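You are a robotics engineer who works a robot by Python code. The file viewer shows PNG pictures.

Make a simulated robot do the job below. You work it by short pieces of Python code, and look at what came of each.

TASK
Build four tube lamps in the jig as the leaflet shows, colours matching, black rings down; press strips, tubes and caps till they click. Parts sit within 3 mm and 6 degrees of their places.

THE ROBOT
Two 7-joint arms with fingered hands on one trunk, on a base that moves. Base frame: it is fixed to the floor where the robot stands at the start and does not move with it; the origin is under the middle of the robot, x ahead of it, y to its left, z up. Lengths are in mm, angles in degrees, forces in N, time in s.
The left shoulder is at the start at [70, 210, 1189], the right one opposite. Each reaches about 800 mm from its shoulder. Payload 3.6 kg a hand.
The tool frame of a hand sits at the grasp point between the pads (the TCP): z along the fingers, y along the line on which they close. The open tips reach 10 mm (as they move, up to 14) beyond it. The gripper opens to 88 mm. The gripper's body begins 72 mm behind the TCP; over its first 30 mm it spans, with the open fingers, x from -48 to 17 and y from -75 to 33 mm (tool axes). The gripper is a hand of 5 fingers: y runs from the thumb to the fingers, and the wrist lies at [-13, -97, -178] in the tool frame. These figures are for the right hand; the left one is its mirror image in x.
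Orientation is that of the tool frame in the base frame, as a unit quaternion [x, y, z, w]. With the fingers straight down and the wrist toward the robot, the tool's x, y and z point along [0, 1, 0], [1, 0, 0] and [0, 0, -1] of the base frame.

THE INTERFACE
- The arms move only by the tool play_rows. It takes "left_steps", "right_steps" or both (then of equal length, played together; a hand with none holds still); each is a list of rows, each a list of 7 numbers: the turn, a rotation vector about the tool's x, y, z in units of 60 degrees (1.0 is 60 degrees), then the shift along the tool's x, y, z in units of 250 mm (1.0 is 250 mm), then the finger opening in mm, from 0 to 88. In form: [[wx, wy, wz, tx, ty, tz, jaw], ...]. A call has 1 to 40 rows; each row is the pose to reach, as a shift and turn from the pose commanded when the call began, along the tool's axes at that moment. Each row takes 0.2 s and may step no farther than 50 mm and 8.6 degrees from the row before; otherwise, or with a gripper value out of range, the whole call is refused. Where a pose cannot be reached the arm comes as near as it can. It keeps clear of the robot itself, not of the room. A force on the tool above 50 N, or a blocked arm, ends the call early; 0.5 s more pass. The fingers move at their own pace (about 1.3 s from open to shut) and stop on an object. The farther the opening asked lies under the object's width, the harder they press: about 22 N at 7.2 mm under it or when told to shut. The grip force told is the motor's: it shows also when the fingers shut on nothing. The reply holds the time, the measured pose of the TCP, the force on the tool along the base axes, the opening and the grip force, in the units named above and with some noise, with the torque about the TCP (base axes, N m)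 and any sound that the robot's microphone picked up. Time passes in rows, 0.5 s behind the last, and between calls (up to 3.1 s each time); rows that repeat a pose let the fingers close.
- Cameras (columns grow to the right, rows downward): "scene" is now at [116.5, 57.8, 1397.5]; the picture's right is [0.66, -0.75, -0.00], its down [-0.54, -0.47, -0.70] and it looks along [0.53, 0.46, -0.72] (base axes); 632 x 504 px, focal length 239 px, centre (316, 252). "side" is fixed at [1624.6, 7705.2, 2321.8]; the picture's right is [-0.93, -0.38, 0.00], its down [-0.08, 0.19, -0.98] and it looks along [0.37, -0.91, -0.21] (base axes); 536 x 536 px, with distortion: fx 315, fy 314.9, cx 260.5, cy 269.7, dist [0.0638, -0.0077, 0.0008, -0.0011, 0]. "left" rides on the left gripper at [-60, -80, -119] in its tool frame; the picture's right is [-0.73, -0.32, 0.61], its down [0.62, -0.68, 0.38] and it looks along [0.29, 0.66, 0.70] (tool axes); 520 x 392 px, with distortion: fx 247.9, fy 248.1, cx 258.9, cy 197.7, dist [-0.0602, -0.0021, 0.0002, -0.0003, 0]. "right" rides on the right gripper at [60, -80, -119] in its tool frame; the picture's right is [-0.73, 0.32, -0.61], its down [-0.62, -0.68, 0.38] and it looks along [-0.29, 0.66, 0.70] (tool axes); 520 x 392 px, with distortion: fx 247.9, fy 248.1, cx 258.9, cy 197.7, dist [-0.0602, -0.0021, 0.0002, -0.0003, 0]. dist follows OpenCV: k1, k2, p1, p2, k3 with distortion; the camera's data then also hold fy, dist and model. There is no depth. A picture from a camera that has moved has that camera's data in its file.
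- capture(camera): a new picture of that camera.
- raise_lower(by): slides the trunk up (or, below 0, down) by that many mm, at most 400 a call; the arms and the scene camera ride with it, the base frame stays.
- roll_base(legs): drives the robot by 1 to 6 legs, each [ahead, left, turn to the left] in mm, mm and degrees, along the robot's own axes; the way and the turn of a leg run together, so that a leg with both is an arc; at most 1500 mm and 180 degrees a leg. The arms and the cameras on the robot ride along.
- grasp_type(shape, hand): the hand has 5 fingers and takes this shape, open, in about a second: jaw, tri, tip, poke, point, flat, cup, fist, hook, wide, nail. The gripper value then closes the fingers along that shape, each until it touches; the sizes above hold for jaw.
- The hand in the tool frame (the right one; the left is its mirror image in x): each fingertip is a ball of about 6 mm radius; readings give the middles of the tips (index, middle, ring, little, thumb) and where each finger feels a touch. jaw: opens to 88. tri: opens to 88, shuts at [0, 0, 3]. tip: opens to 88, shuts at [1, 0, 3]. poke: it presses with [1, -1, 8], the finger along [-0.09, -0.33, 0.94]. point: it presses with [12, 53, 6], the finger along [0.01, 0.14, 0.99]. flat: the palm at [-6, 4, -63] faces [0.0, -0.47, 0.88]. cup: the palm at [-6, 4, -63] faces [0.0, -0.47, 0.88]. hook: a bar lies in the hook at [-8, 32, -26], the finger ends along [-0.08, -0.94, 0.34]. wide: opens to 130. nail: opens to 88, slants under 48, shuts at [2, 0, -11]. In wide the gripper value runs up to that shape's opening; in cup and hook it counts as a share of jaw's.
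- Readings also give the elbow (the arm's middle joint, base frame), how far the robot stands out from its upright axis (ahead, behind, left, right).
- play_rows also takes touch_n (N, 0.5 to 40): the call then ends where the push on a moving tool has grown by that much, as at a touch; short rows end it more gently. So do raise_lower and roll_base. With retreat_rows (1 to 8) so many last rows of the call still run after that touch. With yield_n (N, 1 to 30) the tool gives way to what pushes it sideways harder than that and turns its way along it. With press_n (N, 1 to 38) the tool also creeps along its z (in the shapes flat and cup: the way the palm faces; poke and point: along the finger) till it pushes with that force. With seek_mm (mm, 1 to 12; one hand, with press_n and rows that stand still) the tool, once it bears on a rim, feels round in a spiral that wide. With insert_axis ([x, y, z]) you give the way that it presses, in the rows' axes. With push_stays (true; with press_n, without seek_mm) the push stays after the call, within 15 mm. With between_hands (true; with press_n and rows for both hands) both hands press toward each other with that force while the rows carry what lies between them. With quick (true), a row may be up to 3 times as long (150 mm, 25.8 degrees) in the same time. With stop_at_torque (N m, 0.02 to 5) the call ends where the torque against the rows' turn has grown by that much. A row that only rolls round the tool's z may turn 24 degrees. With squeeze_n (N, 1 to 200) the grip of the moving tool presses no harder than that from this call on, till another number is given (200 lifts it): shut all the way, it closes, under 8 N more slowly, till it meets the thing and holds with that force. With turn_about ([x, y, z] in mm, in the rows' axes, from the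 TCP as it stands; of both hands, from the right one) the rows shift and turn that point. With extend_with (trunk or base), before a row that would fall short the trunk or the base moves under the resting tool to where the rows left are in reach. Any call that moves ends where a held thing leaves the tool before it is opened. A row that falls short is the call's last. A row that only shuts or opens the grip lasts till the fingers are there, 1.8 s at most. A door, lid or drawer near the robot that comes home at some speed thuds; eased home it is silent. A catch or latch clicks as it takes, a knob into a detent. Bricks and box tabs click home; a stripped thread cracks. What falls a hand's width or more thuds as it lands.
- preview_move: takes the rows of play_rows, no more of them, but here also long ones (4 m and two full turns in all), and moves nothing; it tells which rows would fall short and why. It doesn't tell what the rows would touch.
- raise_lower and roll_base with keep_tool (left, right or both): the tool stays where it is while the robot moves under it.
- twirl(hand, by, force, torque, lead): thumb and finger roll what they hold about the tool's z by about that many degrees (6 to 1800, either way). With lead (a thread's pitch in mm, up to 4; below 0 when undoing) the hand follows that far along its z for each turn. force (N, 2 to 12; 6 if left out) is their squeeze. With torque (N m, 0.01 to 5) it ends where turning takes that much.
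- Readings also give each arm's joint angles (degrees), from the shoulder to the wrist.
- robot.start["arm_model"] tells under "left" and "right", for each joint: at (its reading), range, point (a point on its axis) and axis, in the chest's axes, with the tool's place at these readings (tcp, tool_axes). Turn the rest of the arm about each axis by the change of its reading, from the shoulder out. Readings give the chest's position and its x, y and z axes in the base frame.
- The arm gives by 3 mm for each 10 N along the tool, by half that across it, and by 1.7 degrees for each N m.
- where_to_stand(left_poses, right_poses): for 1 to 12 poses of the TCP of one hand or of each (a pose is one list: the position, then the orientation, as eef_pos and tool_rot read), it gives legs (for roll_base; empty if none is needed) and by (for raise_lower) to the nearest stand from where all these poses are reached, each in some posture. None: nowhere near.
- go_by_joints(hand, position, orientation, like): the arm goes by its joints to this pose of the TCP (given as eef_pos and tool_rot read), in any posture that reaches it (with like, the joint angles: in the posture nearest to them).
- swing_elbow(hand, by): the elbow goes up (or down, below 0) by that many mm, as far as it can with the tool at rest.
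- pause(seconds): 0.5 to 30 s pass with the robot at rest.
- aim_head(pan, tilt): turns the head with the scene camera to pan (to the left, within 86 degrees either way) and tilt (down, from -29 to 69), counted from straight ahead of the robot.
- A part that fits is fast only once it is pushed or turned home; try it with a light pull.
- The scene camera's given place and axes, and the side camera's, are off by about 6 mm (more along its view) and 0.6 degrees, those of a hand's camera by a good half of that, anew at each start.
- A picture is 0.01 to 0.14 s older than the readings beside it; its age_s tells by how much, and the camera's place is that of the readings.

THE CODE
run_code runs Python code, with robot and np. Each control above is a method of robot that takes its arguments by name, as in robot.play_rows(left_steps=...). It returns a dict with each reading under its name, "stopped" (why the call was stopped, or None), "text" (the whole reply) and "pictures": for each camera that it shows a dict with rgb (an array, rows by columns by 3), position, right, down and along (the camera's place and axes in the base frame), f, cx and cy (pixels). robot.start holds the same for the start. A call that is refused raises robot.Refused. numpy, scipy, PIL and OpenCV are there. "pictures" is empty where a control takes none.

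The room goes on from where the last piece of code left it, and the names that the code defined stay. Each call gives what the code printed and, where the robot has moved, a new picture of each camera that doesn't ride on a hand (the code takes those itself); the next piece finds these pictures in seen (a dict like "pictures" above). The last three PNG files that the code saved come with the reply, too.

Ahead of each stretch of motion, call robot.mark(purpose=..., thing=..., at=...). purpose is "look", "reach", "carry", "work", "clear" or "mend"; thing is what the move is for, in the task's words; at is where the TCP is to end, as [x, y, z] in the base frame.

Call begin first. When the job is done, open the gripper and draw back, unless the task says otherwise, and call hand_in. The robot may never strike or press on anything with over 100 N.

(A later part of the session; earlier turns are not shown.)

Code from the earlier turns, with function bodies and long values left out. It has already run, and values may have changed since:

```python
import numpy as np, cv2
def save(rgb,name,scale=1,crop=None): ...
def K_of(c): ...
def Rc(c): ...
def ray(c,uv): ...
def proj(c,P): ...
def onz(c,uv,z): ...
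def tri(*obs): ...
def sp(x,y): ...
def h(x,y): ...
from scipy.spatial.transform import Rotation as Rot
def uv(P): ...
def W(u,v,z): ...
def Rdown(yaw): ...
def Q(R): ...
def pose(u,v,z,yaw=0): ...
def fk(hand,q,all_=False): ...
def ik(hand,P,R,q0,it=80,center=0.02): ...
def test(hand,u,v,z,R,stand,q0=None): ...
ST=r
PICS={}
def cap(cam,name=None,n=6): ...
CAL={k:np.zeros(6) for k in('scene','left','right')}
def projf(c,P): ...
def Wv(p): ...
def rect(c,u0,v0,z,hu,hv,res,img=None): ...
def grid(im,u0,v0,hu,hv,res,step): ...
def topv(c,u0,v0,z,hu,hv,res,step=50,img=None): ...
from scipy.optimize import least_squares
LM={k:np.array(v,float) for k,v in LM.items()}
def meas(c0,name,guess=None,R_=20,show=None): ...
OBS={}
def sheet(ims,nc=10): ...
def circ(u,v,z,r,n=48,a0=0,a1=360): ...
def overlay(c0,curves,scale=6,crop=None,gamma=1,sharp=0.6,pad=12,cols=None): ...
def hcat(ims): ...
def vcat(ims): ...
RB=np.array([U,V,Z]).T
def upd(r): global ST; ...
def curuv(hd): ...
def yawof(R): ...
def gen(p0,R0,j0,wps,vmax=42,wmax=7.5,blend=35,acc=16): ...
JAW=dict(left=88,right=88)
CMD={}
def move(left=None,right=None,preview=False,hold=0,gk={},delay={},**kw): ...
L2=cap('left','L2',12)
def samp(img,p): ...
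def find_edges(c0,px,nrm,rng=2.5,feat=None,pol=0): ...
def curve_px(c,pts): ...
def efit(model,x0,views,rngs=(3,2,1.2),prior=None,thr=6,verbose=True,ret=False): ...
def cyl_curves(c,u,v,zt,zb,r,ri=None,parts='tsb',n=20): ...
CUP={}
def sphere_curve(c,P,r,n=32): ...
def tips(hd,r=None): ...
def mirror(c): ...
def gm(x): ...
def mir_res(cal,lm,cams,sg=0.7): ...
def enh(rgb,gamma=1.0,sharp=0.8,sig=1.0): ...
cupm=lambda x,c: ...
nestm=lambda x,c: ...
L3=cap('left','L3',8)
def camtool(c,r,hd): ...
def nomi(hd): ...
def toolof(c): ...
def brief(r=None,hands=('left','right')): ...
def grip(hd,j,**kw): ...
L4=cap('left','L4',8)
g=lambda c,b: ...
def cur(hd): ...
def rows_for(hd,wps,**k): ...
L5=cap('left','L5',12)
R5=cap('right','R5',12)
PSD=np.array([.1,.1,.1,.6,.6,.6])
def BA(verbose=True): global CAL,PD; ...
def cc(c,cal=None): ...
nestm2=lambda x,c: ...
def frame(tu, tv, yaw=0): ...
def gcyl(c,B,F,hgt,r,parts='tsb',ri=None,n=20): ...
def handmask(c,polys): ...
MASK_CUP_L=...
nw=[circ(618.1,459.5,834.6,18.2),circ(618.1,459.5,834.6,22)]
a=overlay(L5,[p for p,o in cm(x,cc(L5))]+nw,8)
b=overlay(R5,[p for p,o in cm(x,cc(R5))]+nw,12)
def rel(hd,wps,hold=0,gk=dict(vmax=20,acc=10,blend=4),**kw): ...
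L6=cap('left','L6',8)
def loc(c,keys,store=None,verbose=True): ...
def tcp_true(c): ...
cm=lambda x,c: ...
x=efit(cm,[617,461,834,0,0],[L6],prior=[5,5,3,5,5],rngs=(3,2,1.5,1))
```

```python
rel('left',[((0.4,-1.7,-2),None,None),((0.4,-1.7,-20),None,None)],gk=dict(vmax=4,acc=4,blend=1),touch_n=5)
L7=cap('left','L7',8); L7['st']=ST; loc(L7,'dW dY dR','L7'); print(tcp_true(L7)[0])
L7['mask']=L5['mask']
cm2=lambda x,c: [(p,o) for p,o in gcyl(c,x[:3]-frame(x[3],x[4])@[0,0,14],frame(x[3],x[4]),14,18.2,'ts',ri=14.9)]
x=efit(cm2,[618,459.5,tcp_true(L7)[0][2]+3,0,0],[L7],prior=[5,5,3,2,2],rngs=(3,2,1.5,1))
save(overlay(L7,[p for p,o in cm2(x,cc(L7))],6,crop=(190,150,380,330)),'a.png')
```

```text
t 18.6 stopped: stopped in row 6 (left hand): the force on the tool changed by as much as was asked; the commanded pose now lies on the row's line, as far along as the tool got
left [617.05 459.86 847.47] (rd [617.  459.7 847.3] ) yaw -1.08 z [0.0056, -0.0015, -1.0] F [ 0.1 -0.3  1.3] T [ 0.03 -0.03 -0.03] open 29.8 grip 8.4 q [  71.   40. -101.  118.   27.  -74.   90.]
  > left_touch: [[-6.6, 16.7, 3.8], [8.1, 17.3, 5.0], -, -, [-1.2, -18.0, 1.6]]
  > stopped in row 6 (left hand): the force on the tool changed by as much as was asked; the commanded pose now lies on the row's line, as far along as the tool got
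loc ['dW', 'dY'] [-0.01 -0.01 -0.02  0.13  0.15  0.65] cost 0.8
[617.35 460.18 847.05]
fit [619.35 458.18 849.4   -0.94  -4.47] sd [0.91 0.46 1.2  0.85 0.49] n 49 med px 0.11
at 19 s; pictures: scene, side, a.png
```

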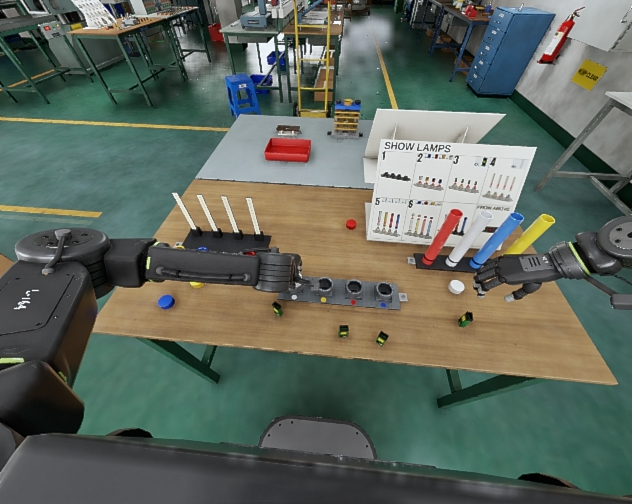

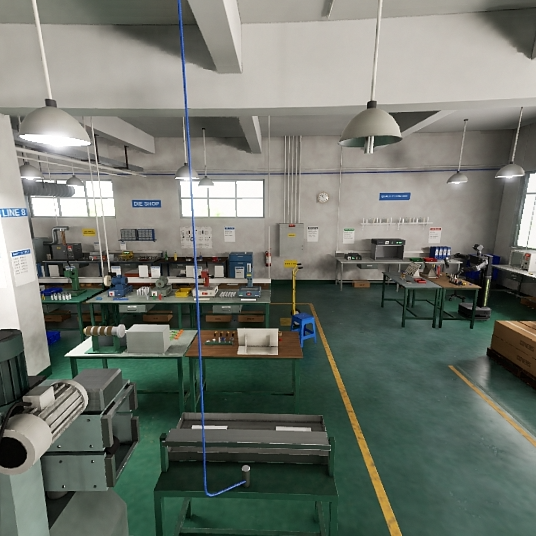

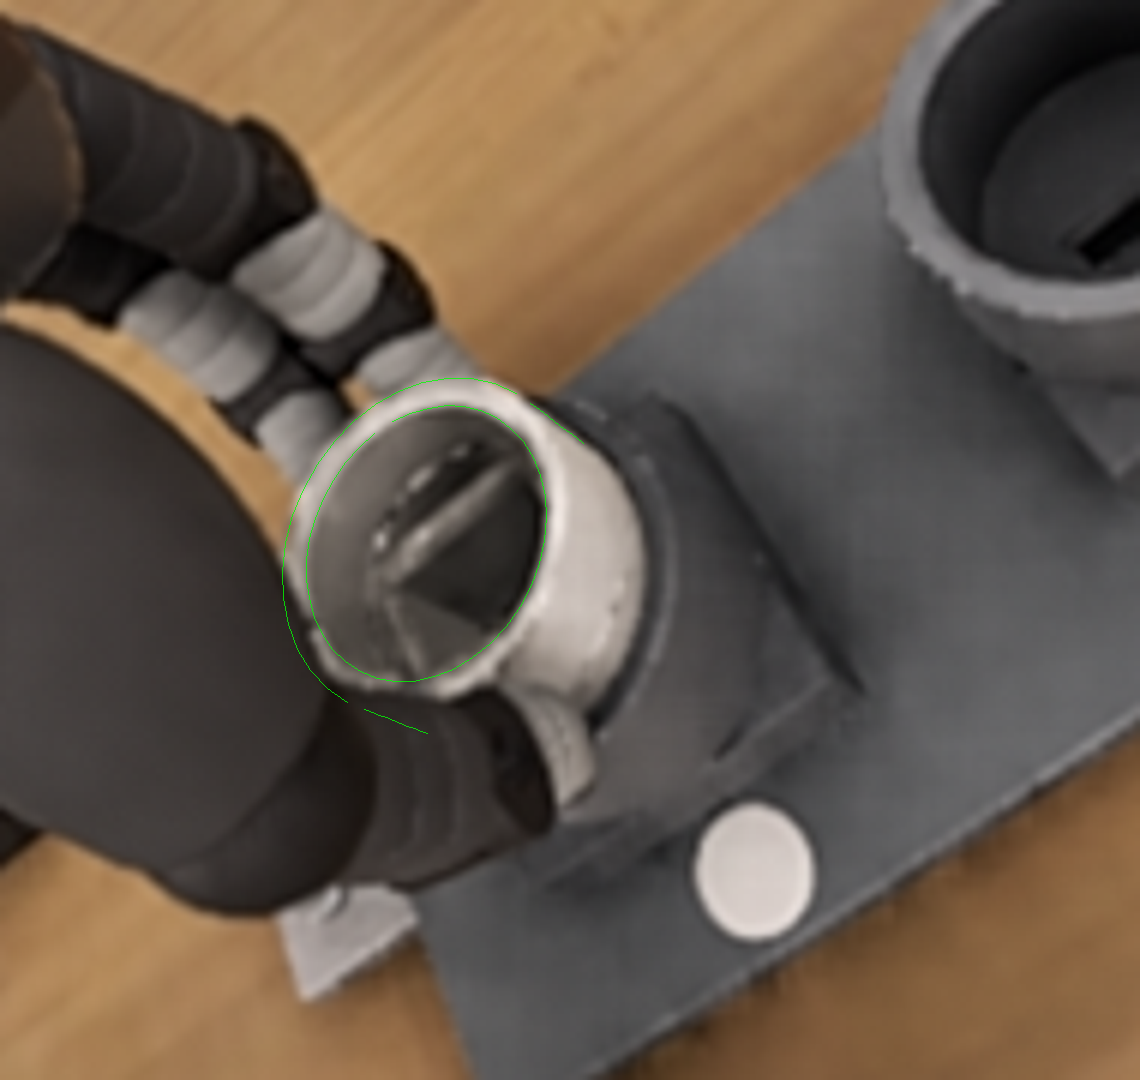

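```python
def setcmd(hd,c=None):
    p,R_=cur(hd)
    if c is not None:
        q,R2_=tcp_true(c); p=(p+2*Wv(q))/3; R_=Rot.concatenate([Rot.from_matrix(R_),Rot.from_matrix(RB@R2_)]).mean().as_matrix()
    CMD[hd]=(p,R_)
def base(hd):
    if hd not in CMD: setcmd(hd)
    return CMD[hd]
def rows_for(hd,wps,pre=(),**k):
    p0,R0=base(hd)
    X=gen(p0,R0,pre[-1] if len(pre) else JAW[hd],wps,**k)
    if len(pre): X=np.vstack([[np.r_[p0,0,0,0,j] for j in pre],X])
    rows=np.c_[X[:,3:6]/60,(X[:,:3]-p0)@R0/250,X[:,6]]
    return rows,X
def move(left=None,right=None,preview=False,hold=0,gk={},delay={},pre={},post={},quiet=False,**kw):
    rr={};Xs={}
    for hd,w in(('left',left),('right',right)):
        if w is not None:
            rr[hd],Xs[hd]=rows_for(hd,w,pre=pre.get(hd,()),**gk)
            if delay.get(hd): rr[hd]=np.vstack([[[0]*6+[JAW[hd]]]*delay[hd],rr[hd]])
            for j in post.get(hd,()): rr[hd]=np.vstack([rr[hd],np.r_[rr[hd][-1,:6],j]])
    n=max(len(v) for v in rr.values())+hold
    args={hd+'_steps':np.vstack([v]+[v[-1:]]*(n-len(v))).tolist() for hd,v in rr.items()}
    if preview:
        r=robot.preview_move(**args); print(n,'rows;',r['text'].split('fingertips at')[0]); return r
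    r=upd(robot.play_rows(**args,**kw))
    for hd in rr:
        JAW[hd]=float(rr[hd][-1,6]); p0,R0=CMD[hd]; X=Xs[hd]; x=X[-1]
        if r['stopped'] or 'press_n' in kw:
            pm=cur(hd)[0]; XX=np.vstack([np.r_[p0,0,0,0,0],X]); t=np.linspace(0,len(XX)-1,40*len(XX))
            D=np.array([np.interp(t,np.arange(len(XX)),XX[:,j]) for j in range(7)]).T
            x=D[np.linalg.norm(D[:,:3]-pm,axis=1).argmin()]
        CMD[hd]=(x[:3].copy(),R0@Rot.from_rotvec(x[3:6],degrees=True).as_matrix())
        if 'press_n' in kw or 'yield_n' in kw or (r['stopped'] and 'touch_n' not in kw): CMD.pop(hd)
    brief(r,list(rr))
    for hd in rr:
        if hd in CMD: print('  cmd',hd,uv(CMD[hd][0]),'err',uv(cur(hd)[0]-CMD[hd][0]).round(1),'rot err',(RB.T@Rot.from_matrix(cur(hd)[1]@CMD[hd][1].T).as_rotvec(degrees=True)).round(2))
    return r
def cu(hd): return uv(base(hd)[0])
def shot(hd,name,keys='dW dY dR dB',n=8,store=True):
    c=cap(hd,name,n); c['st']=ST
    if keys: loc(c,keys,name if store else None)
    if hd!='scene': print(name,'tcp',tcp_true(c)[0])
    return c
setcmd('left',L7); CMD.pop('right',None); setcmd('right',R5)
p=cu('left'); print(p)
robot.mark(purpose="reach",thing="yellow base cup",at=W(683,814,868).tolist())
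move(left=[((p[0],p[1],892),Rdown(-1),52),((683,814,895),Rdown(0),52),((683,814,868),Rdown(0),52)],pre=dict(left=[48]),gk=dict(blend=25,acc=13))
L8=shot('left','L8','cL cR')
R8=shot('right','R8')
save(enh(L8['rgb']),'a.png',2.6)
```

```text
[617.25 460.07 847.19]
t 23.0 stopped: None
left [681.07 814.5  867.2 ] (rd [680.8 813.7 867. ] ) yaw -0.37 z [-0.0054, 0.0023, -1.0] F [ 0.1 -0.   0.3] T [-0.01 -0.01  0.03] open 52.0 grip 0.1 q [  83.   74. -107.   88.   73.  -31.   24.]
  cmd left [683. 814. 868.] err [-1.9  0.5 -0.8] rot err [ 0.13  0.31 -0.37]
loc ['cL'] [ 0.1   0.05 -0.    0.38 -0.87  0.14] cost 2.0
L8 tcp [682.06 814.32 867.39]
loc ['dW', 'dY', 'dR', 'dB'] [-0.1  -0.02 -0.03  0.06  0.33  0.19] cost 1.2
R8 tcp [556.64  25.4  950.86]
at 23 s; pictures: scene, side, a.png
```

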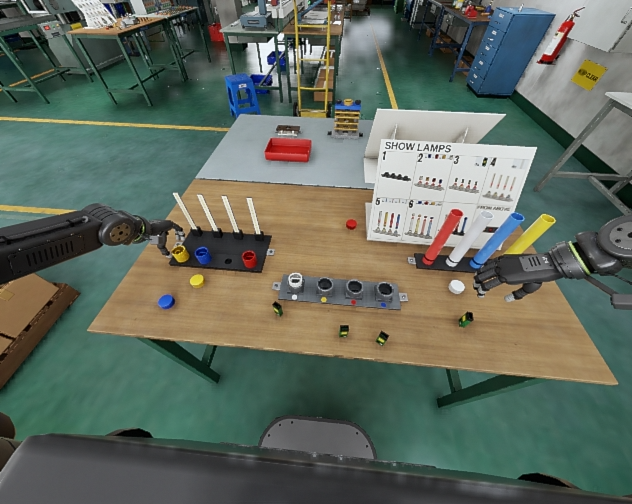

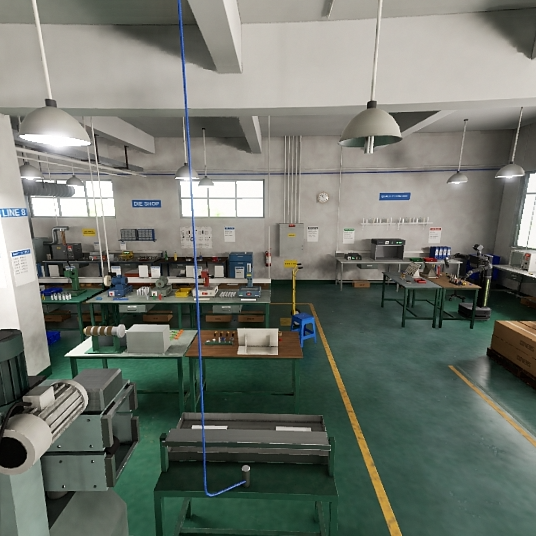

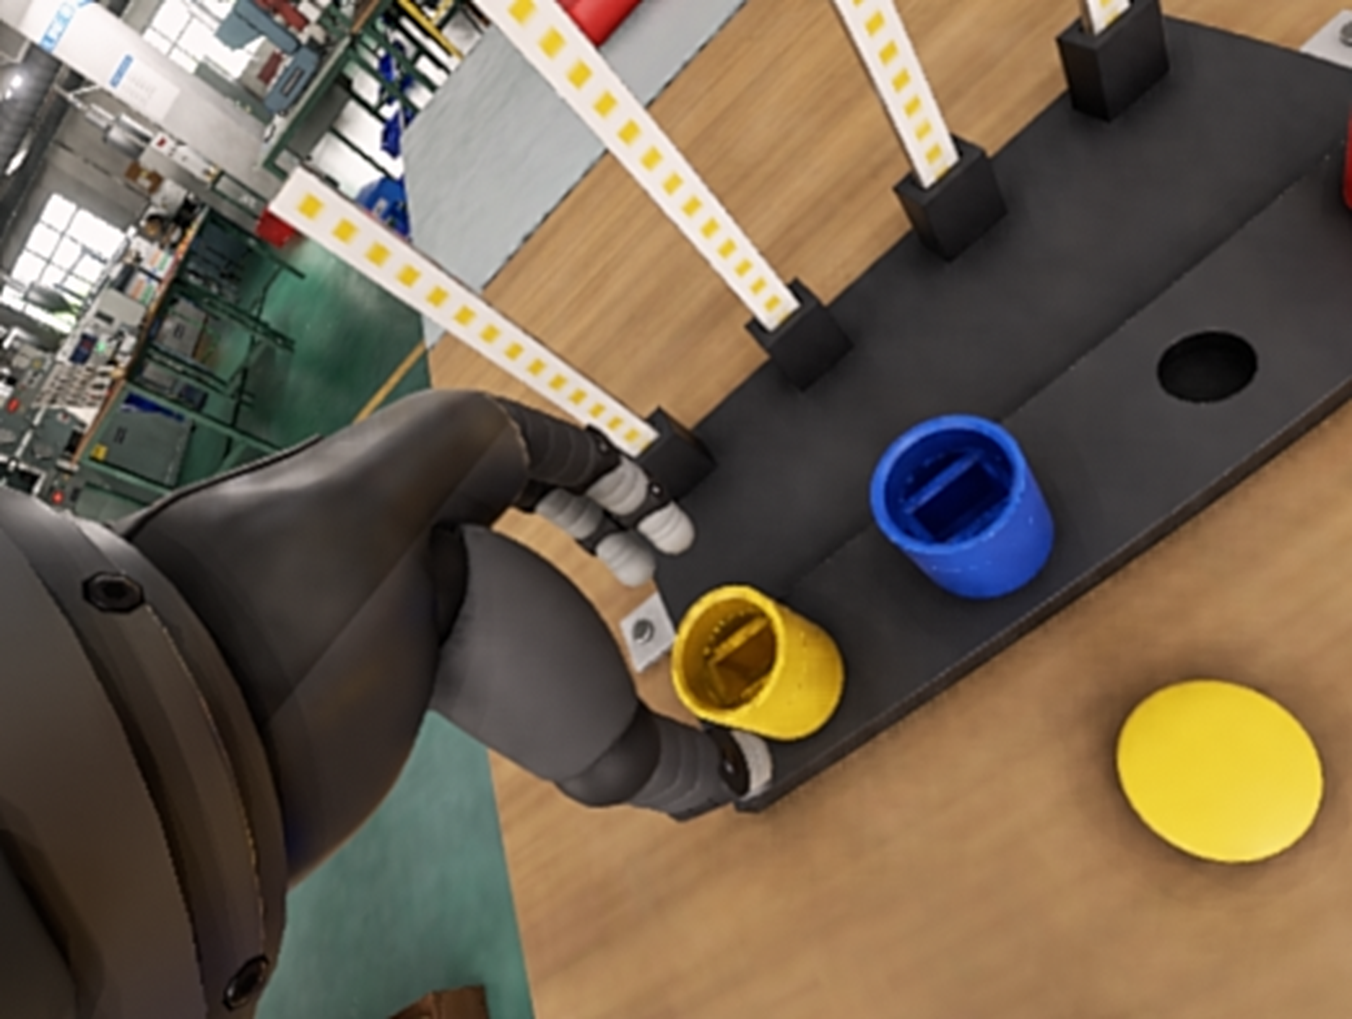

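```python
KP={}
def kreset(hd,sp=0.6,sr=0.2): KP[hd]=np.diag([sp**2]*3+[np.radians(sr)**2]*3)
def skew(v): return np.array([[0,-v[2],v[1]],[v[2],0,-v[0]],[-v[1],v[0],0]])
def kupd(hd,dp,fast,meas_=None,prop=True,sz=0):
    P=KP[hd]; p0,R0=CMD[hd]
    if prop:
        F=np.eye(6); F[:3,3:]=-skew(dp); d=np.linalg.norm(dp)
        P=F@P@F.T+np.diag([(0.1+0.0015*d)**2]*2+[(0.1+0.0015*d)**2+sz**2]+[np.radians(0.02+0.0003*d)**2]*3)
    pm,Rm=cur(hd) if meas_ is None else meas_
    y=np.r_[pm-p0,Rot.from_matrix(Rm@R0.T).as_rotvec()]
    Rn=np.diag([(1.4 if fast else 0.6)**2]*3+[np.radians(0.2 if fast else 0.15)**2]*3)
    K=P@np.linalg.inv(P+Rn); e=K@y; KP[hd]=(np.eye(6)-K)@P
    CMD[hd]=(p0+e[:3],Rot.from_rotvec(e[3:]).as_matrix()@R0)
    return y
def base(hd):
    if hd not in CMD: setcmd(hd); kreset(hd,0.6,0.2)
    return CMD[hd]
def move(left=None,right=None,preview=False,hold=0,gk={},delay={},pre={},post={},**kw):
    rr={};Xs={}
    for hd,w in(('left',left),('right',right)):
        if w is not None:
            rr[hd],Xs[hd]=rows_for(hd,w,pre=pre.get(hd,()),**gk)
            if delay.get(hd): rr[hd]=np.vstack([[[0]*6+[JAW[hd]]]*delay[hd],rr[hd]])
            for j in post.get(hd,()): rr[hd]=np.vstack([rr[hd],np.r_[rr[hd][-1,:6],j]])
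    n=max(len(v) for v in rr.values())+hold
    args={hd+'_steps':np.vstack([v]+[v[-1:]]*(n-len(v))).tolist() for hd,v in rr.items()}
    if preview:
        r=robot.preview_move(**args); print(n,'rows;',r['text'].split('fingertips at')[0]); return r
    r=upd(robot.play_rows(**args,**kw)); brief(r,list(rr))
    for hd in rr:
        JAW[hd]=float(rr[hd][-1,6]); p0,R0=CMD[hd]; X=Xs[hd]; x=X[-1]
        if r['stopped']:
            pm=cur(hd)[0]; XX=np.vstack([np.r_[p0,0,0,0,0],X]); t=np.linspace(0,len(XX)-1,40*len(XX))
            D=np.array([np.interp(t,np.arange(len(XX)),XX[:,j]) for j in range(7)]).T
            x=D[np.linalg.norm(D[:,:3]-pm,axis=1).argmin()]
        CMD[hd]=(x[:3].copy(),R0@Rot.from_rotvec(x[3:6],degrees=True).as_matrix())
        if 'press_n' in kw:
            CMD[hd][0][2]=cur(hd)[0][2]
            if 'seek_mm' in kw: CMD[hd]=(cur(hd)[0],CMD[hd][1]); KP[hd][:3,:3]+=np.eye(3)
        if 'yield_n' in kw or (r['stopped'] and not('touch_n' in kw or 'press_n' in kw)): CMD.pop(hd); continue
        dp=CMD[hd][0]-p0
        y=kupd(hd,dp,np.linalg.norm(dp)>70 and not post.get(hd),sz=1 if (r['stopped'] or 'press_n' in kw) else 0)
        print('  cmd',hd,uv(CMD[hd][0]),'innov',uv(y[:3]).round(1),np.degrees(uv(y[3:])).round(2))
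    return r
kreset('left',1.2,0.3);kreset('right');kupd('left',None,True,prop=False);print(cu('left'),yawof(CMD['left'][1]))
cupm=lambda x,c: cyl_curves(c,x[0],x[1],x[2],x[2]-34.5,18.2,14.9)
for k,v0 in(('Y',814),('B',744)): CUP[k]=efit(cupm,[684,v0,846],[L8],prior=[5,5,.5])
xw=efit(lambda x,c: cyl_curves(c,x[0],x[1],x[2],836,18.2,parts='ts'),[618.3,459.5,849.5],[R8],prior=[3,1,3])
save(hcat([topv(L8,684,v,835,22,22,0.1,5,img=enh(L8['rgb'],g,0.6)) for v,g in((814,.8),(744,.6))]),'a.png')
```

```text
[682.18 814.21 867.66] -0.25519679299764125
fit [683.83 814.26 845.84] sd [0.12 0.1  0.25] n 93 med px 0.18
fit [684.08 744.12 845.45] sd [0.12 0.04 0.23] n 90 med px 0.15
fit [618.46 459.56 850.37] sd [0.3  0.98 0.44] n 40 med px 0.09
at 23 s; pictures: a.png
```

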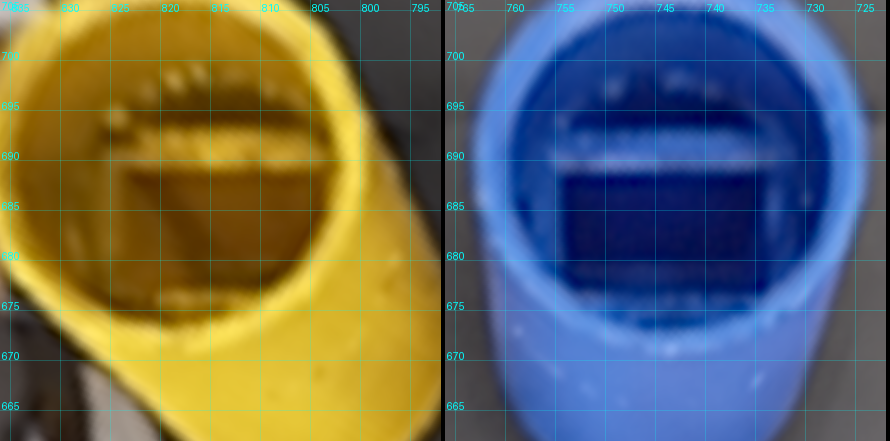

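```python
SLOW=dict(vmax=20,acc=10,blend=6)
def pick_cup(name,u,v):
    robot.mark(purpose="reach",thing=name+" base cup",at=W(u-0.9,v,843).tolist())
    move(left=[((u-0.9,v,843),Rdown(0),50)],gk=SLOW,post=dict(left=[26]),squeeze_n=12)
    return 27<ST['left_opening']<34 and ST['left_grip_force']>4
def carry_cup(name,nv):
    p=cu('left'); robot.mark(purpose="carry",thing=name+" base cup",at=W(616.8,nv,876).tolist())
    move(left=[((p[0],p[1],903),Rdown(0),None),((616.8,nv,903),Rdown(0),None),((616.8,nv,876),Rdown(0),None)],gk=dict(blend=22,acc=13))
def held_cup(nm,nest):
    c=shot('left',nm); c['mask']=L5['mask']; t=tcp_true(c)[0]
    x=efit(cm,[t[0]+1.5,t[1]-.3,t[2]-31.7,0,0],[c],prior=[5,5,1,5,5],rngs=(3,2,1.5,1))
    print('offset in hand',x[:3]-t,'-> tcp target',np.array(nest)-(x[:2]-t[:2]),'cmd',cu('left'))
    a=overlay(c,[p for p,o in cm(x,cc(c))],5,crop=(190,150,380,330)); b=topv(c,x[0],x[1],x[2]+23.5,22,22,0.1,5,img=enh(c['rgb'],0.8,0.6))
    save(hcat([a,b]),'a.png'); return np.array(nest)-(x[:2]-t[:2]),x
NV=dict(W=459.4,Y=379.4,R=299.4,B=219.4); NU=618.4
if pick_cup('yellow',683.9,814.2):
    carry_cup('yellow',NV['Y']); tg,x=held_cup('L9',(NU,NV['Y']))
```

```text
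t 25.9 stopped: None
left [684.68 813.6  843.16] (rd [684.6 813.1 842.8] ) yaw 0.16 z [0.0036, -0.0058, -1.0] F [-0.1  0.1 -0.3] T [-0.01  0.03  0.01] open 28.4 grip 9.6 q [  79.   72. -107.   85.   71.  -27.   27.]
  > left_touch: [[-6.9, 15.7, 2.7], [5.6, 16.0, 4.0], -, -, [-0.9, -18.1, 2.6]]
  cmd left [684.2  813.75 843.11] innov [ 1.7 -0.6  0.2] [-0.33 -0.21  0.16]
t 29.7 stopped: None
left [618.36 378.98 876.78] (rd [618.4 379.8 876.2] ) yaw -0.23 z [-0.0035, -0.0023, -1.0] F [-0.4  0.4 -0.3] T [0.03 0.01 0.01] open 28.3 grip 6.9 q [  91.   20. -117.  112.   41.  -72.  108.]
  > left_touch: [[-5.7, 16.4, 2.6], [5.7, 16.2, 3.4], -, -, [-1.0, -18.1, 2.7]]
  cmd left [617.31 379.28 876.45] innov [ 1.6 -0.4  0.8] [-0.13  0.2  -0.23]
loc ['dW', 'dY', 'dR'] [-0.01  0.03  0.03  0.17  1.02  0.87] cost 3.4
L9 tcp [618.1  378.89 876.22]
fit [618.24 378.36 844.32   0.37  -1.3 ] sd [0.19 0.14 0.32 0.3  0.22] n 67 med px 0.18
offset in hand [  0.14  -0.53 -31.9 ] -> tcp target [618.26 379.93] cmd [617.31 379.28 876.45]
at 30 s; pictures: scene, side, a.png
```

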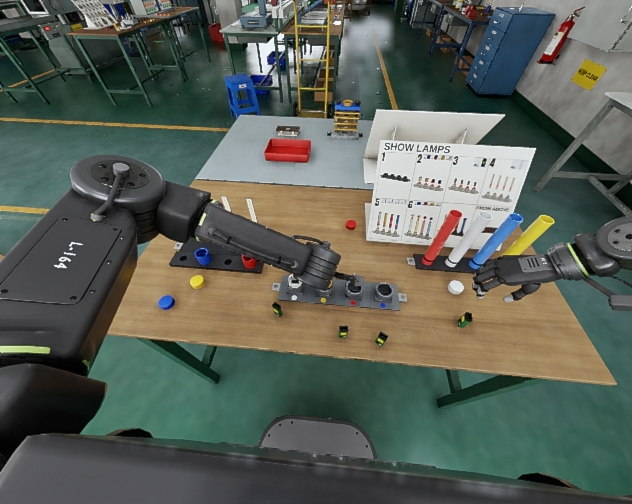

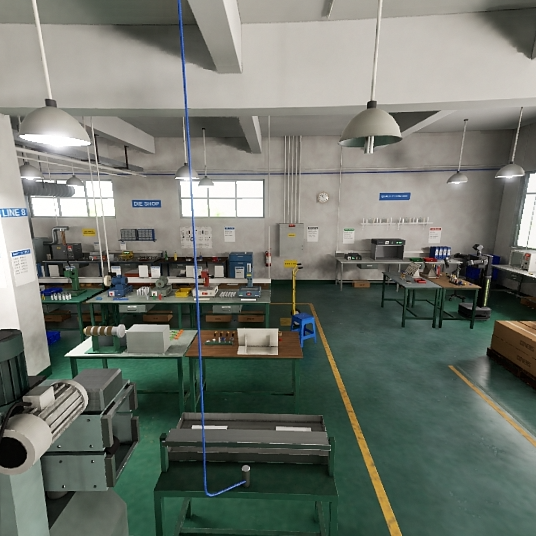

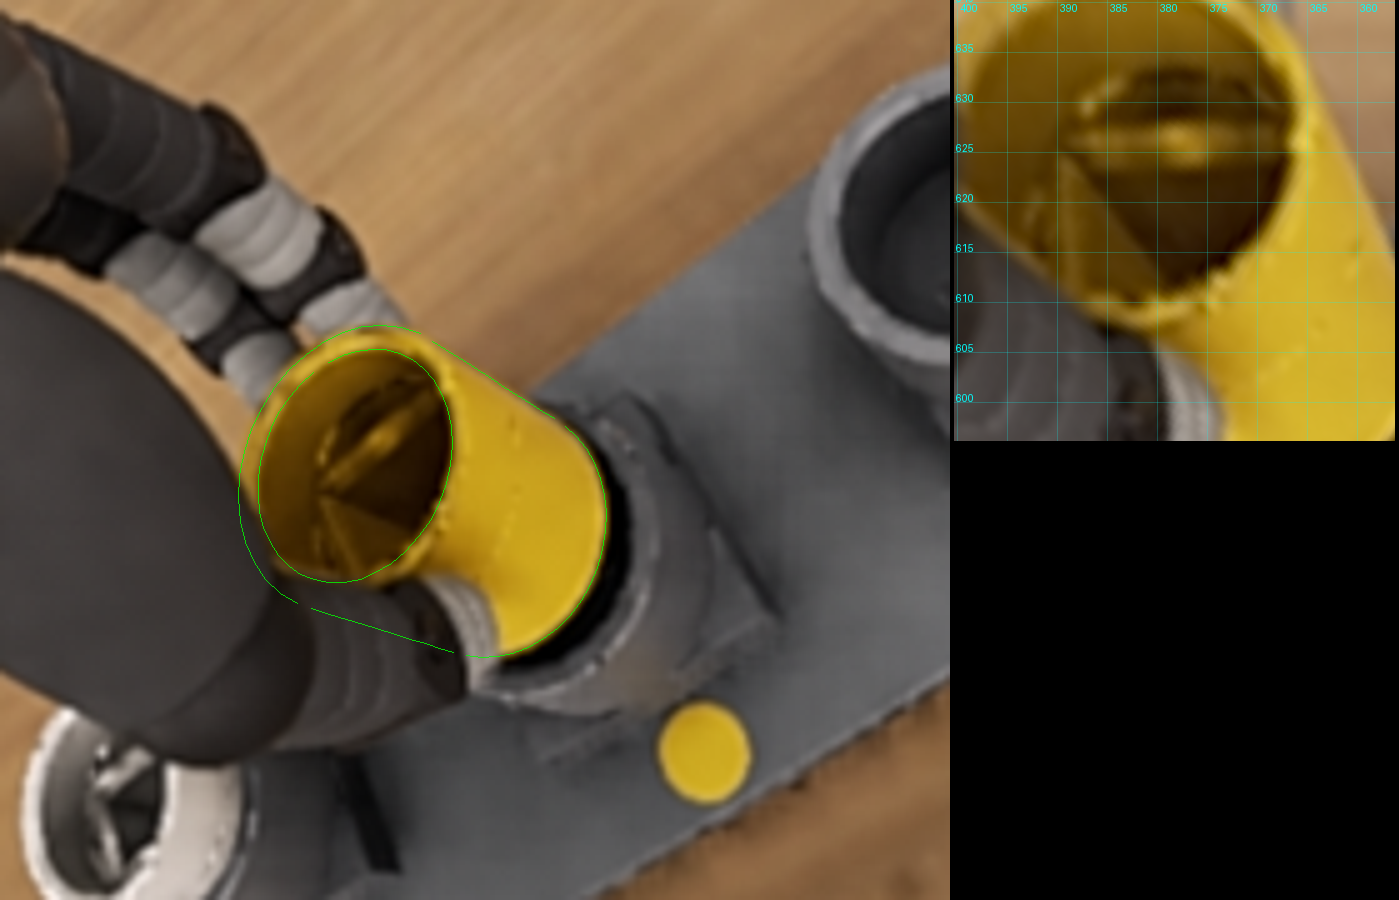

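```python
def seat_cup(name,tg,nm):
    t=tcp_true(PICS[nm])[0]; tg=np.array(tg)-0.4*(t[:2]-cu('left')[:2])
    robot.mark(purpose="carry",thing=name+" base cup",at=W(tg[0],tg[1],846).tolist())
    move(left=[((tg[0],tg[1],872),Rdown(0),None),((tg[0],tg[1],844.5),Rdown(0),None)],gk=dict(vmax=5,acc=5,blend=2),touch_n=6)
    return curuv('left')[2]<848.6
def to_cup(name,u,v):
    p=cu('left'); robot.mark(purpose="reach",thing=name+" base cup",at=W(u-.9,v,843).tolist())
    move(left=[((p[0],p[1],893),Rdown(0),52),((u-.9,v,893),Rdown(0),52),((u-.9,v,862),Rdown(0),52)],pre=dict(left=[48]),gk=dict(blend=25,acc=13))
if seat_cup('yellow',tg,'L9'):
    to_cup('red',683.8,604)
    L10=shot('left','L10','cR jL'); CUP['R']=efit(cupm,[684,604,845.6],[L10],prior=[5,5,.5])
    save(enh(L10['rgb']),'a.png',2)
```

```text
t 31.9 stopped: stopped in row 7 (left hand): the force on the tool changed by as much as was asked; the commanded pose now lies on the row's line, as far along as the tool got
left [618.93 378.76 847.34] (rd [619.2 377.6 846.9] ) yaw 0.07 z [0.0031, 0.0016, -1.0] F [-0.4  0.5  1.5] T [ 0.04 -0.03  0.02] open 29.1 grip 10.6 q [  88.   19. -120.  110.   38.  -71.  111.]
  > left_touch: [[-7.7, 16.0, 2.8], [7.4, 15.3, 4.5], -, -, [-0.7, -18.3, 2.2]]
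  > stopped in row 7 (left hand): the force on the tool changed by as much as was asked; the commanded pose now lies on the row's line, as far along as the tool got
  cmd left [618.67 379.25 847.33] innov [ 1.  -1.3  0. ] [ 0.09 -0.18  0.07]
t 35.5 stopped: None
left [681.9  604.5  863.29] (rd [681.5 605.3 863.4] ) yaw 0.08 z [0.0012, -0.0002, -1.0] F [-0.9 -1.2 -0.2] T [-0.01 -0.02  0.01] open 51.0 grip 0.1 q [  94.   53. -123.  107.   39.  -46.   82.]
  cmd left [682.64 604.11 862.32] innov [-1.   0.5  1.3] [-0.01 -0.07  0.08]
loc ['cR', 'jL'] [-0.04 -0.11  0.05 -1.64  0.84  0.1 ] cost 4.7
L10 tcp [682.31 605.76 863.94]
fit [683.4  604.32 846.46] sd [0.15 0.11 0.27] n 87 med px 0.19
at 36 s; pictures: scene, side, a.png
```

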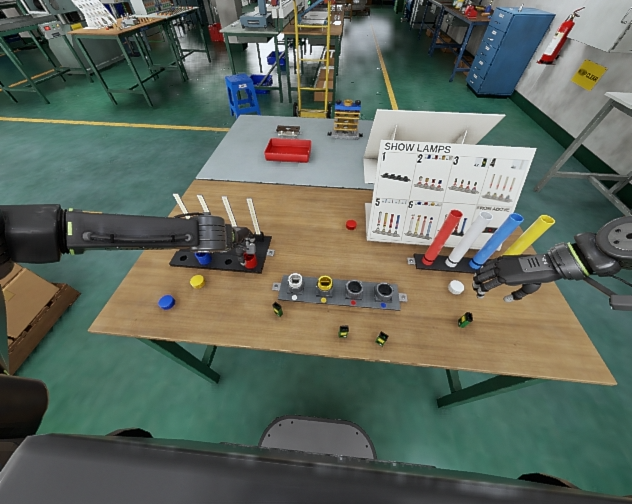

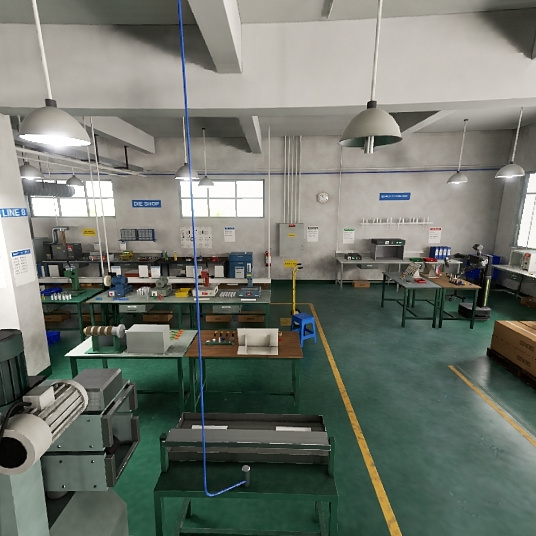

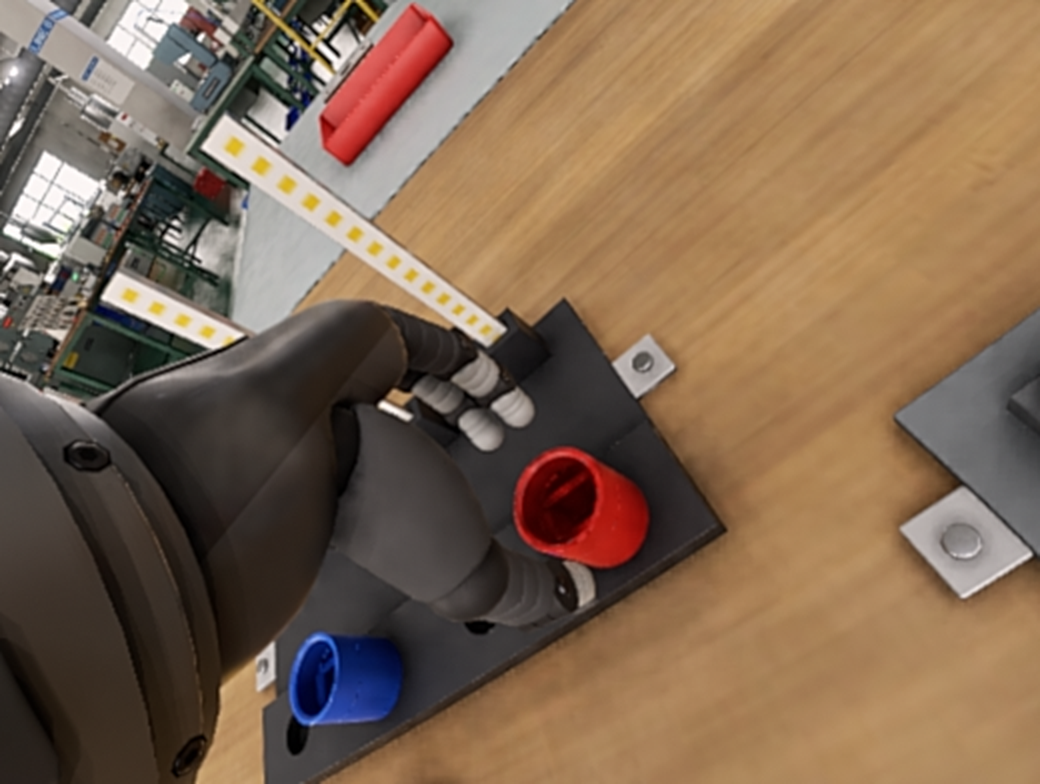

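```python
move(left=[((683,604,903),None,None),((617.5,NV['R'],903),None,None),((617.5,NV['R'],846),None,None)],preview=True)
if pick_cup('red',683.7,604.1):
    carry_cup('red',NV['R']); tg,x=held_cup('L11',(NU,NV['R']))
```

```text
12 rows; every row is in reach
left 
t 38.4 stopped: None
left [682.45 604.28 843.42] (rd [681.7 604.7 843.1] ) yaw 0.13 z [0.0007, 0.0003, -1.0] F [-0.   1.2  0.6] T [ 0.   -0.02  0.01] open 28.8 grip 10.6 q [  90.   52. -123.  105.   36.  -45.   84.]
  > left_touch: [[-7.0, 16.4, 2.7], [6.9, 16.2, 3.5], -, -, [-0.8, -17.9, 2.0]]
  cmd left [682.58 604.21 843.25] innov [-0.4  0.2  0.4] [ 0.02 -0.04  0.13]
t 41.3 stopped: None
left [615.09 299.49 875.36] (rd [614.6 300.3 874.9] ) yaw -0.08 z [-0.0021, 0.0031, -1.0] F [ 0.1 -0.4 -0.7] T [ 0.03 -0.03 -0.02] open 28.3 grip 7.6 q [  94.    4. -118.  102.   49.  -72.  113.]
  > left_touch: [[-7.4, 14.8, 2.7], [7.0, 16.1, 2.7], -, -, [-1.5, -17.6, 3.9]]
  cmd left [616.33 299.43 875.76] innov [-1.7  0.1 -0.6] [ 0.18  0.12 -0.08]
loc ['dW', 'dY', 'dR', 'dB'] [-0.02  0.06 -0.05  0.22  0.76  0.66] cost 2.2
L11 tcp [615.3  299.06 874.82]
fit [615.86 299.34 842.2   -0.28  -2.53] sd [0.21 0.13 0.34 0.3  0.2 ] n 64 med px 0.13
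offset in hand [  0.56   0.28 -32.62] -> tcp target [617.84 299.12] cmd [616.33 299.43 875.76]
at 41 s; pictures: scene, side, a.png
```

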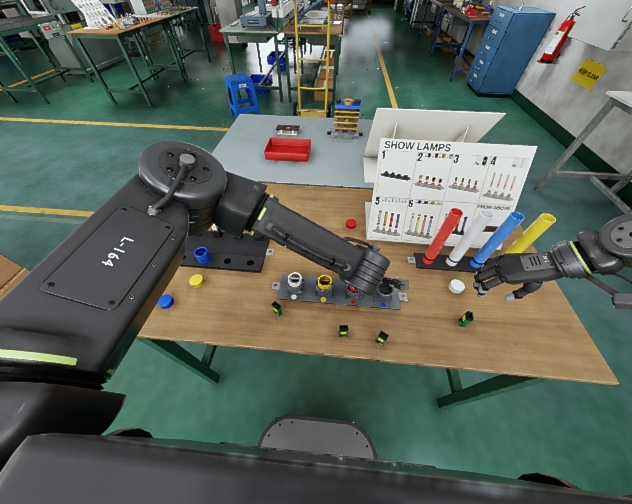

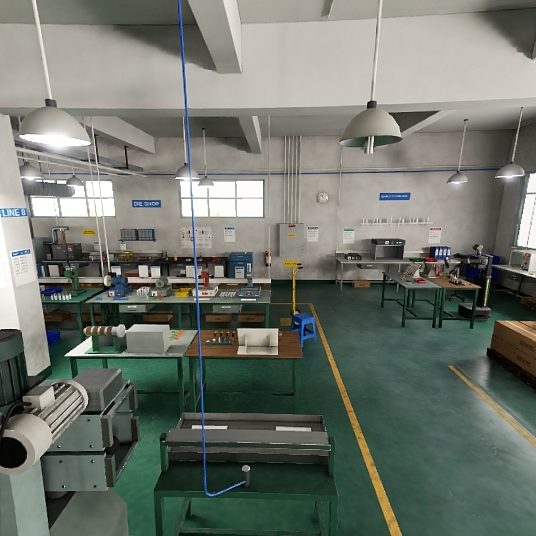

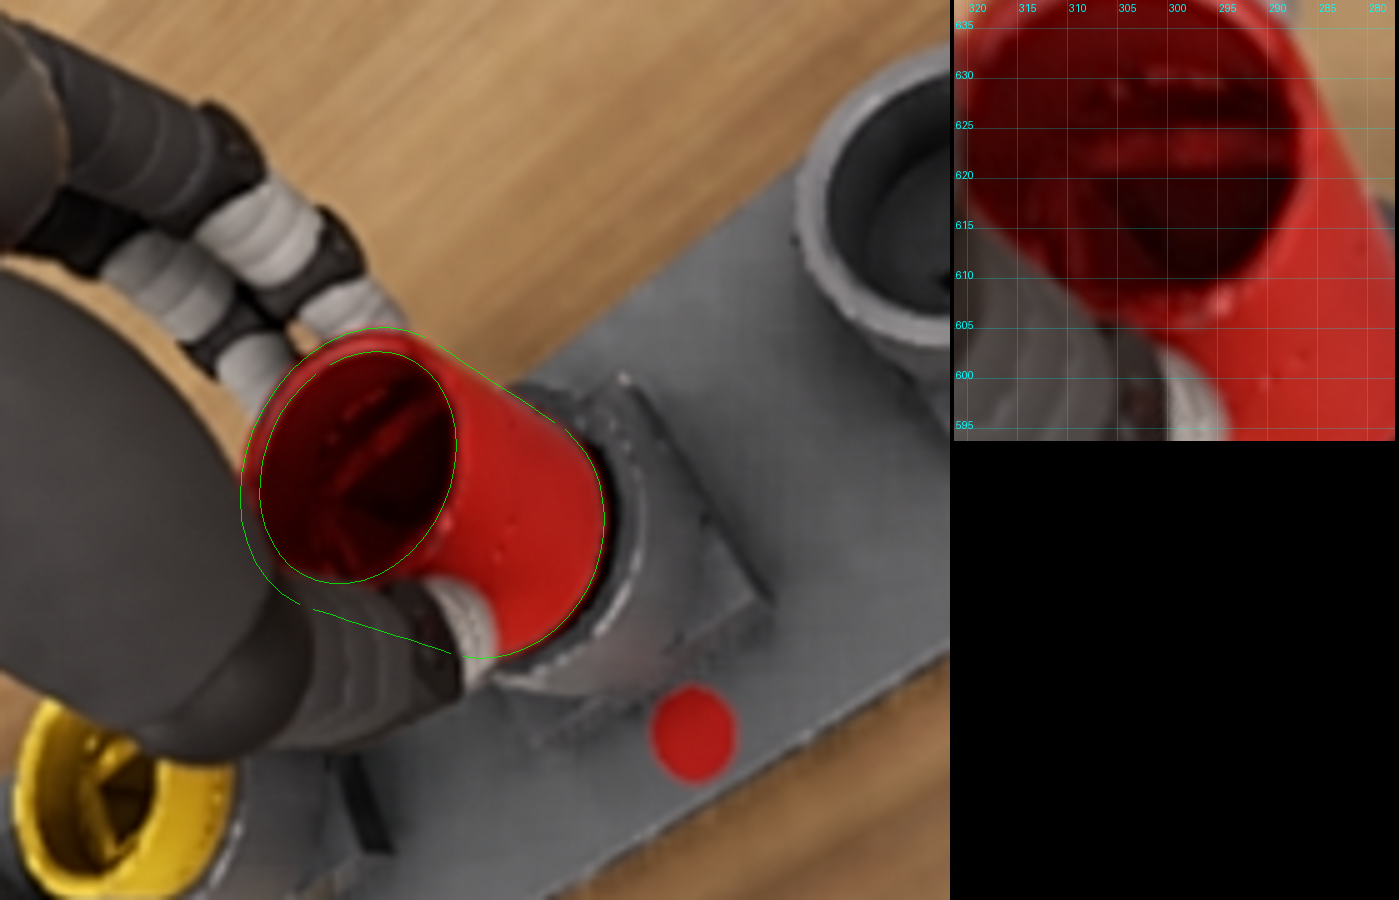

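```python
if seat_cup('red',tg+[0,0.4],'L11'):
    to_cup('blue',684,744)
    L12=shot('left','L12','cR cL'); CUP['B']=efit(cupm,[684,744,845.6],[L12],prior=[5,5,.5])
    save(enh(L12['rgb']),'a.png',2)
    move(left=[((683,744,903),None,None),((617.5,NV['B'],903),None,None),((617.5,NV['B'],846),None,None)],preview=True)
```

```text
t 43.7 stopped: stopped in row 7 (left hand): the force on the tool changed by as much as was asked; the commanded pose now lies on the row's line, as far along as the tool got
left [617.27 299.81 847.56] (rd [616.8 299.5 848.1] ) yaw -0.09 z [-0.001, 0.0016, -1.0] F [0.7 1.2 2.4] T [ 0.03 -0.03  0.  ] open 28.5 grip 8.3 q [  90.    3. -120.   99.   45.  -71.  114.]
  > left_touch: [[-6.7, 16.1, 3.0], [7.0, 16.6, 4.3], -, -, [-0.1, -17.8, 2.6]]
  > stopped in row 7 (left hand): the force on the tool changed by as much as was asked; the commanded pose now lies on the row's line, as far along as the tool got
  cmd left [617.65 299.76 847.56] innov [-1.   0.1 -0. ] [ 0.09  0.06 -0.09]
t 48.3 stopped: None
left [683.72 744.85 861.66] (rd [683.7 744.6 861.6] ) yaw -0.05 z [-0.003, -0.0008, -1.0] F [ 0.2 -0.5 -0.9] T [-0.04  0.03  0.  ] open 51.3 grip 0.1 q [  94.   68. -122.   97.   56.  -32.   51.]
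  cmd left [683.35 744.24 861.83] innov [ 0.6  0.9 -0.3] [-0.04  0.17 -0.05]
loc ['cR'] [-0.    0.04  0.03  0.33  0.15 -0.19] cost 0.4
L12 tcp [683.4  744.88 861.54]
fit [683.95 744.21 845.37] sd [0.14 0.12 0.28] n 91 med px 0.26
17 rows; every row is in reach
left
at 48 s; pictures: scene, side, a.png
```

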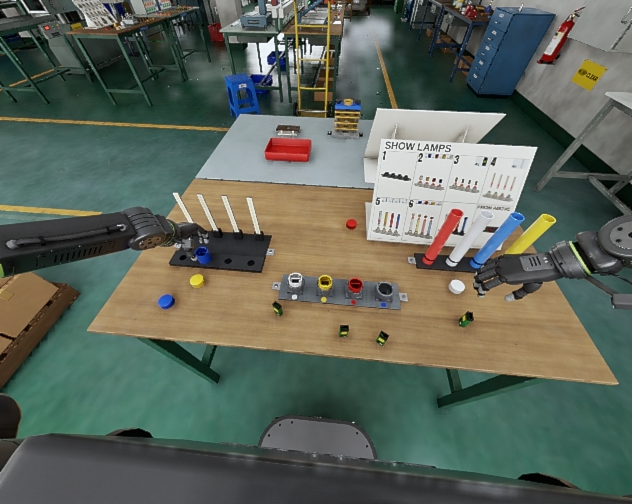

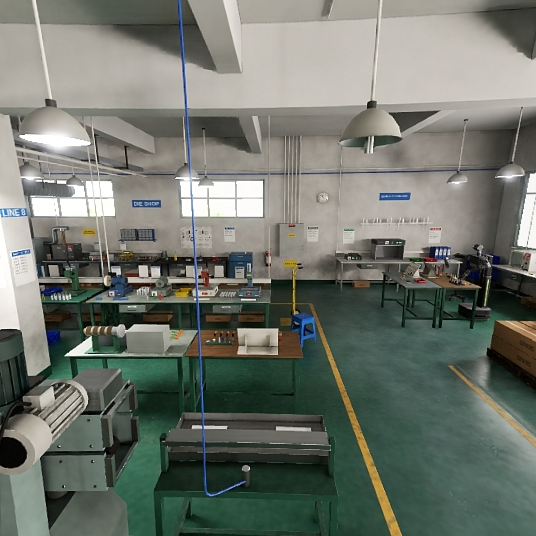

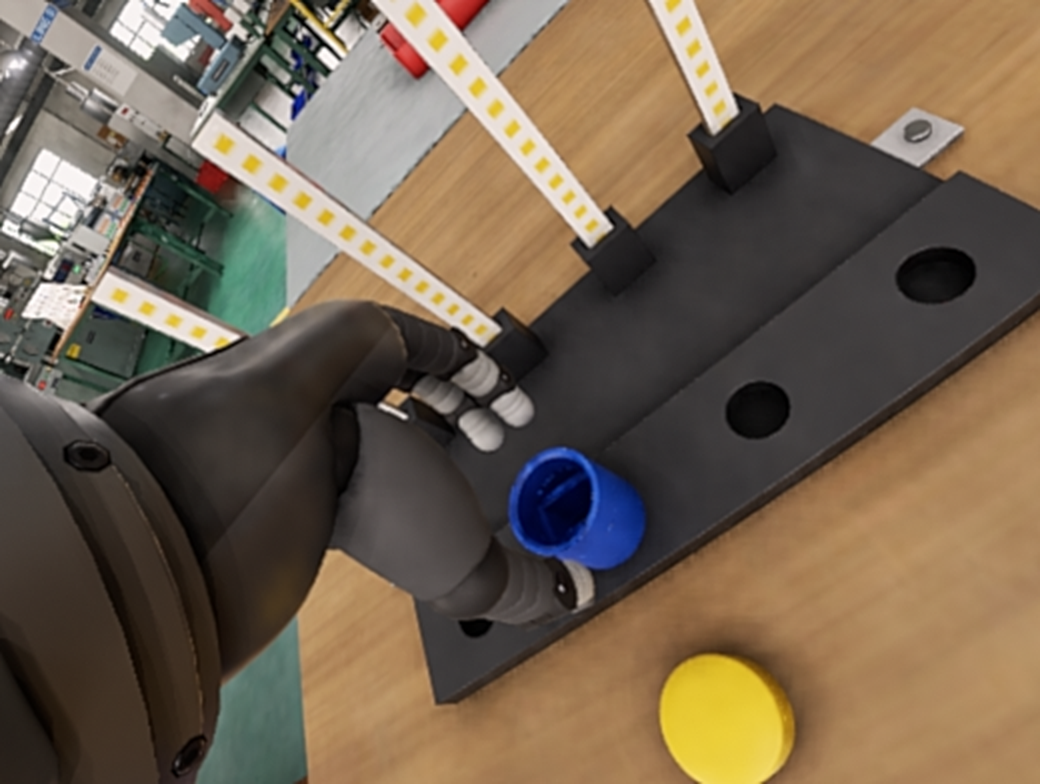

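```python
if pick_cup('blue',684.1,744.0):
    carry_cup('blue',NV['B']); tg,x=held_cup('L13',(NU,NV['B']))
    save(enh(PICS['L13']['rgb']),'b.png',2)
```

```text
t 51.2 stopped: None
left [683.31 744.86 843.56] (rd [683.5 744.2 843.9] ) yaw -0.11 z [-0.0024, 0.0001, -1.0] F [-0.3 -0.2  0.4] T [ 0.01  0.03 -0.03] open 27.7 grip 4.7 q [  90.   67. -122.   95.   52.  -30.   54.]
  > left_touch: [[-5.9, 17.3, 4.5], [5.9, 15.8, 3.4], -, -, [-0.9, -17.2, 3.9]]
  cmd left [683.28 744.53 843.38] innov [0.1 0.9 0.6] [ 0.01  0.14 -0.11]
t 55.4 stopped: None
left [617.96 220.23 874.72] (rd [618.1 220.6 873.3] ) yaw 0.02 z [0.0038, -0.0041, -1.0] F [-0.4 -0.3 -0.5] T [0.01 0.05 0.01] open 29.7 grip 7.4 q [  81.   -6. -106.   87.   44.  -80.  103.]
  > left_touch: [[-6.1, 16.9, 2.9], [6.5, 15.7, 2.9], -, -, [-1.1, -17.9, 1.8]]
  cmd left [617.33 219.66 875.52] innov [ 1.2  0.8 -1.3] [-0.23 -0.22  0.02]
loc ['dY', 'dR', 'dB'] [ 0.01  0.04 -0.11  0.08  0.29  0.96] cost 2.3
L13 tcp [618.22 220.13 875.22]
fit [619.07 219.03 843.93  -0.55  -0.46] sd [0.17 0.14 0.31 0.32 0.22] n 67 med px 0.17
offset in hand [  0.85  -1.1  -31.29] -> tcp target [617.55 220.5 ] cmd [617.33 219.66 875.52]
at 55 s; pictures: scene, side, a.png, b.png
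```

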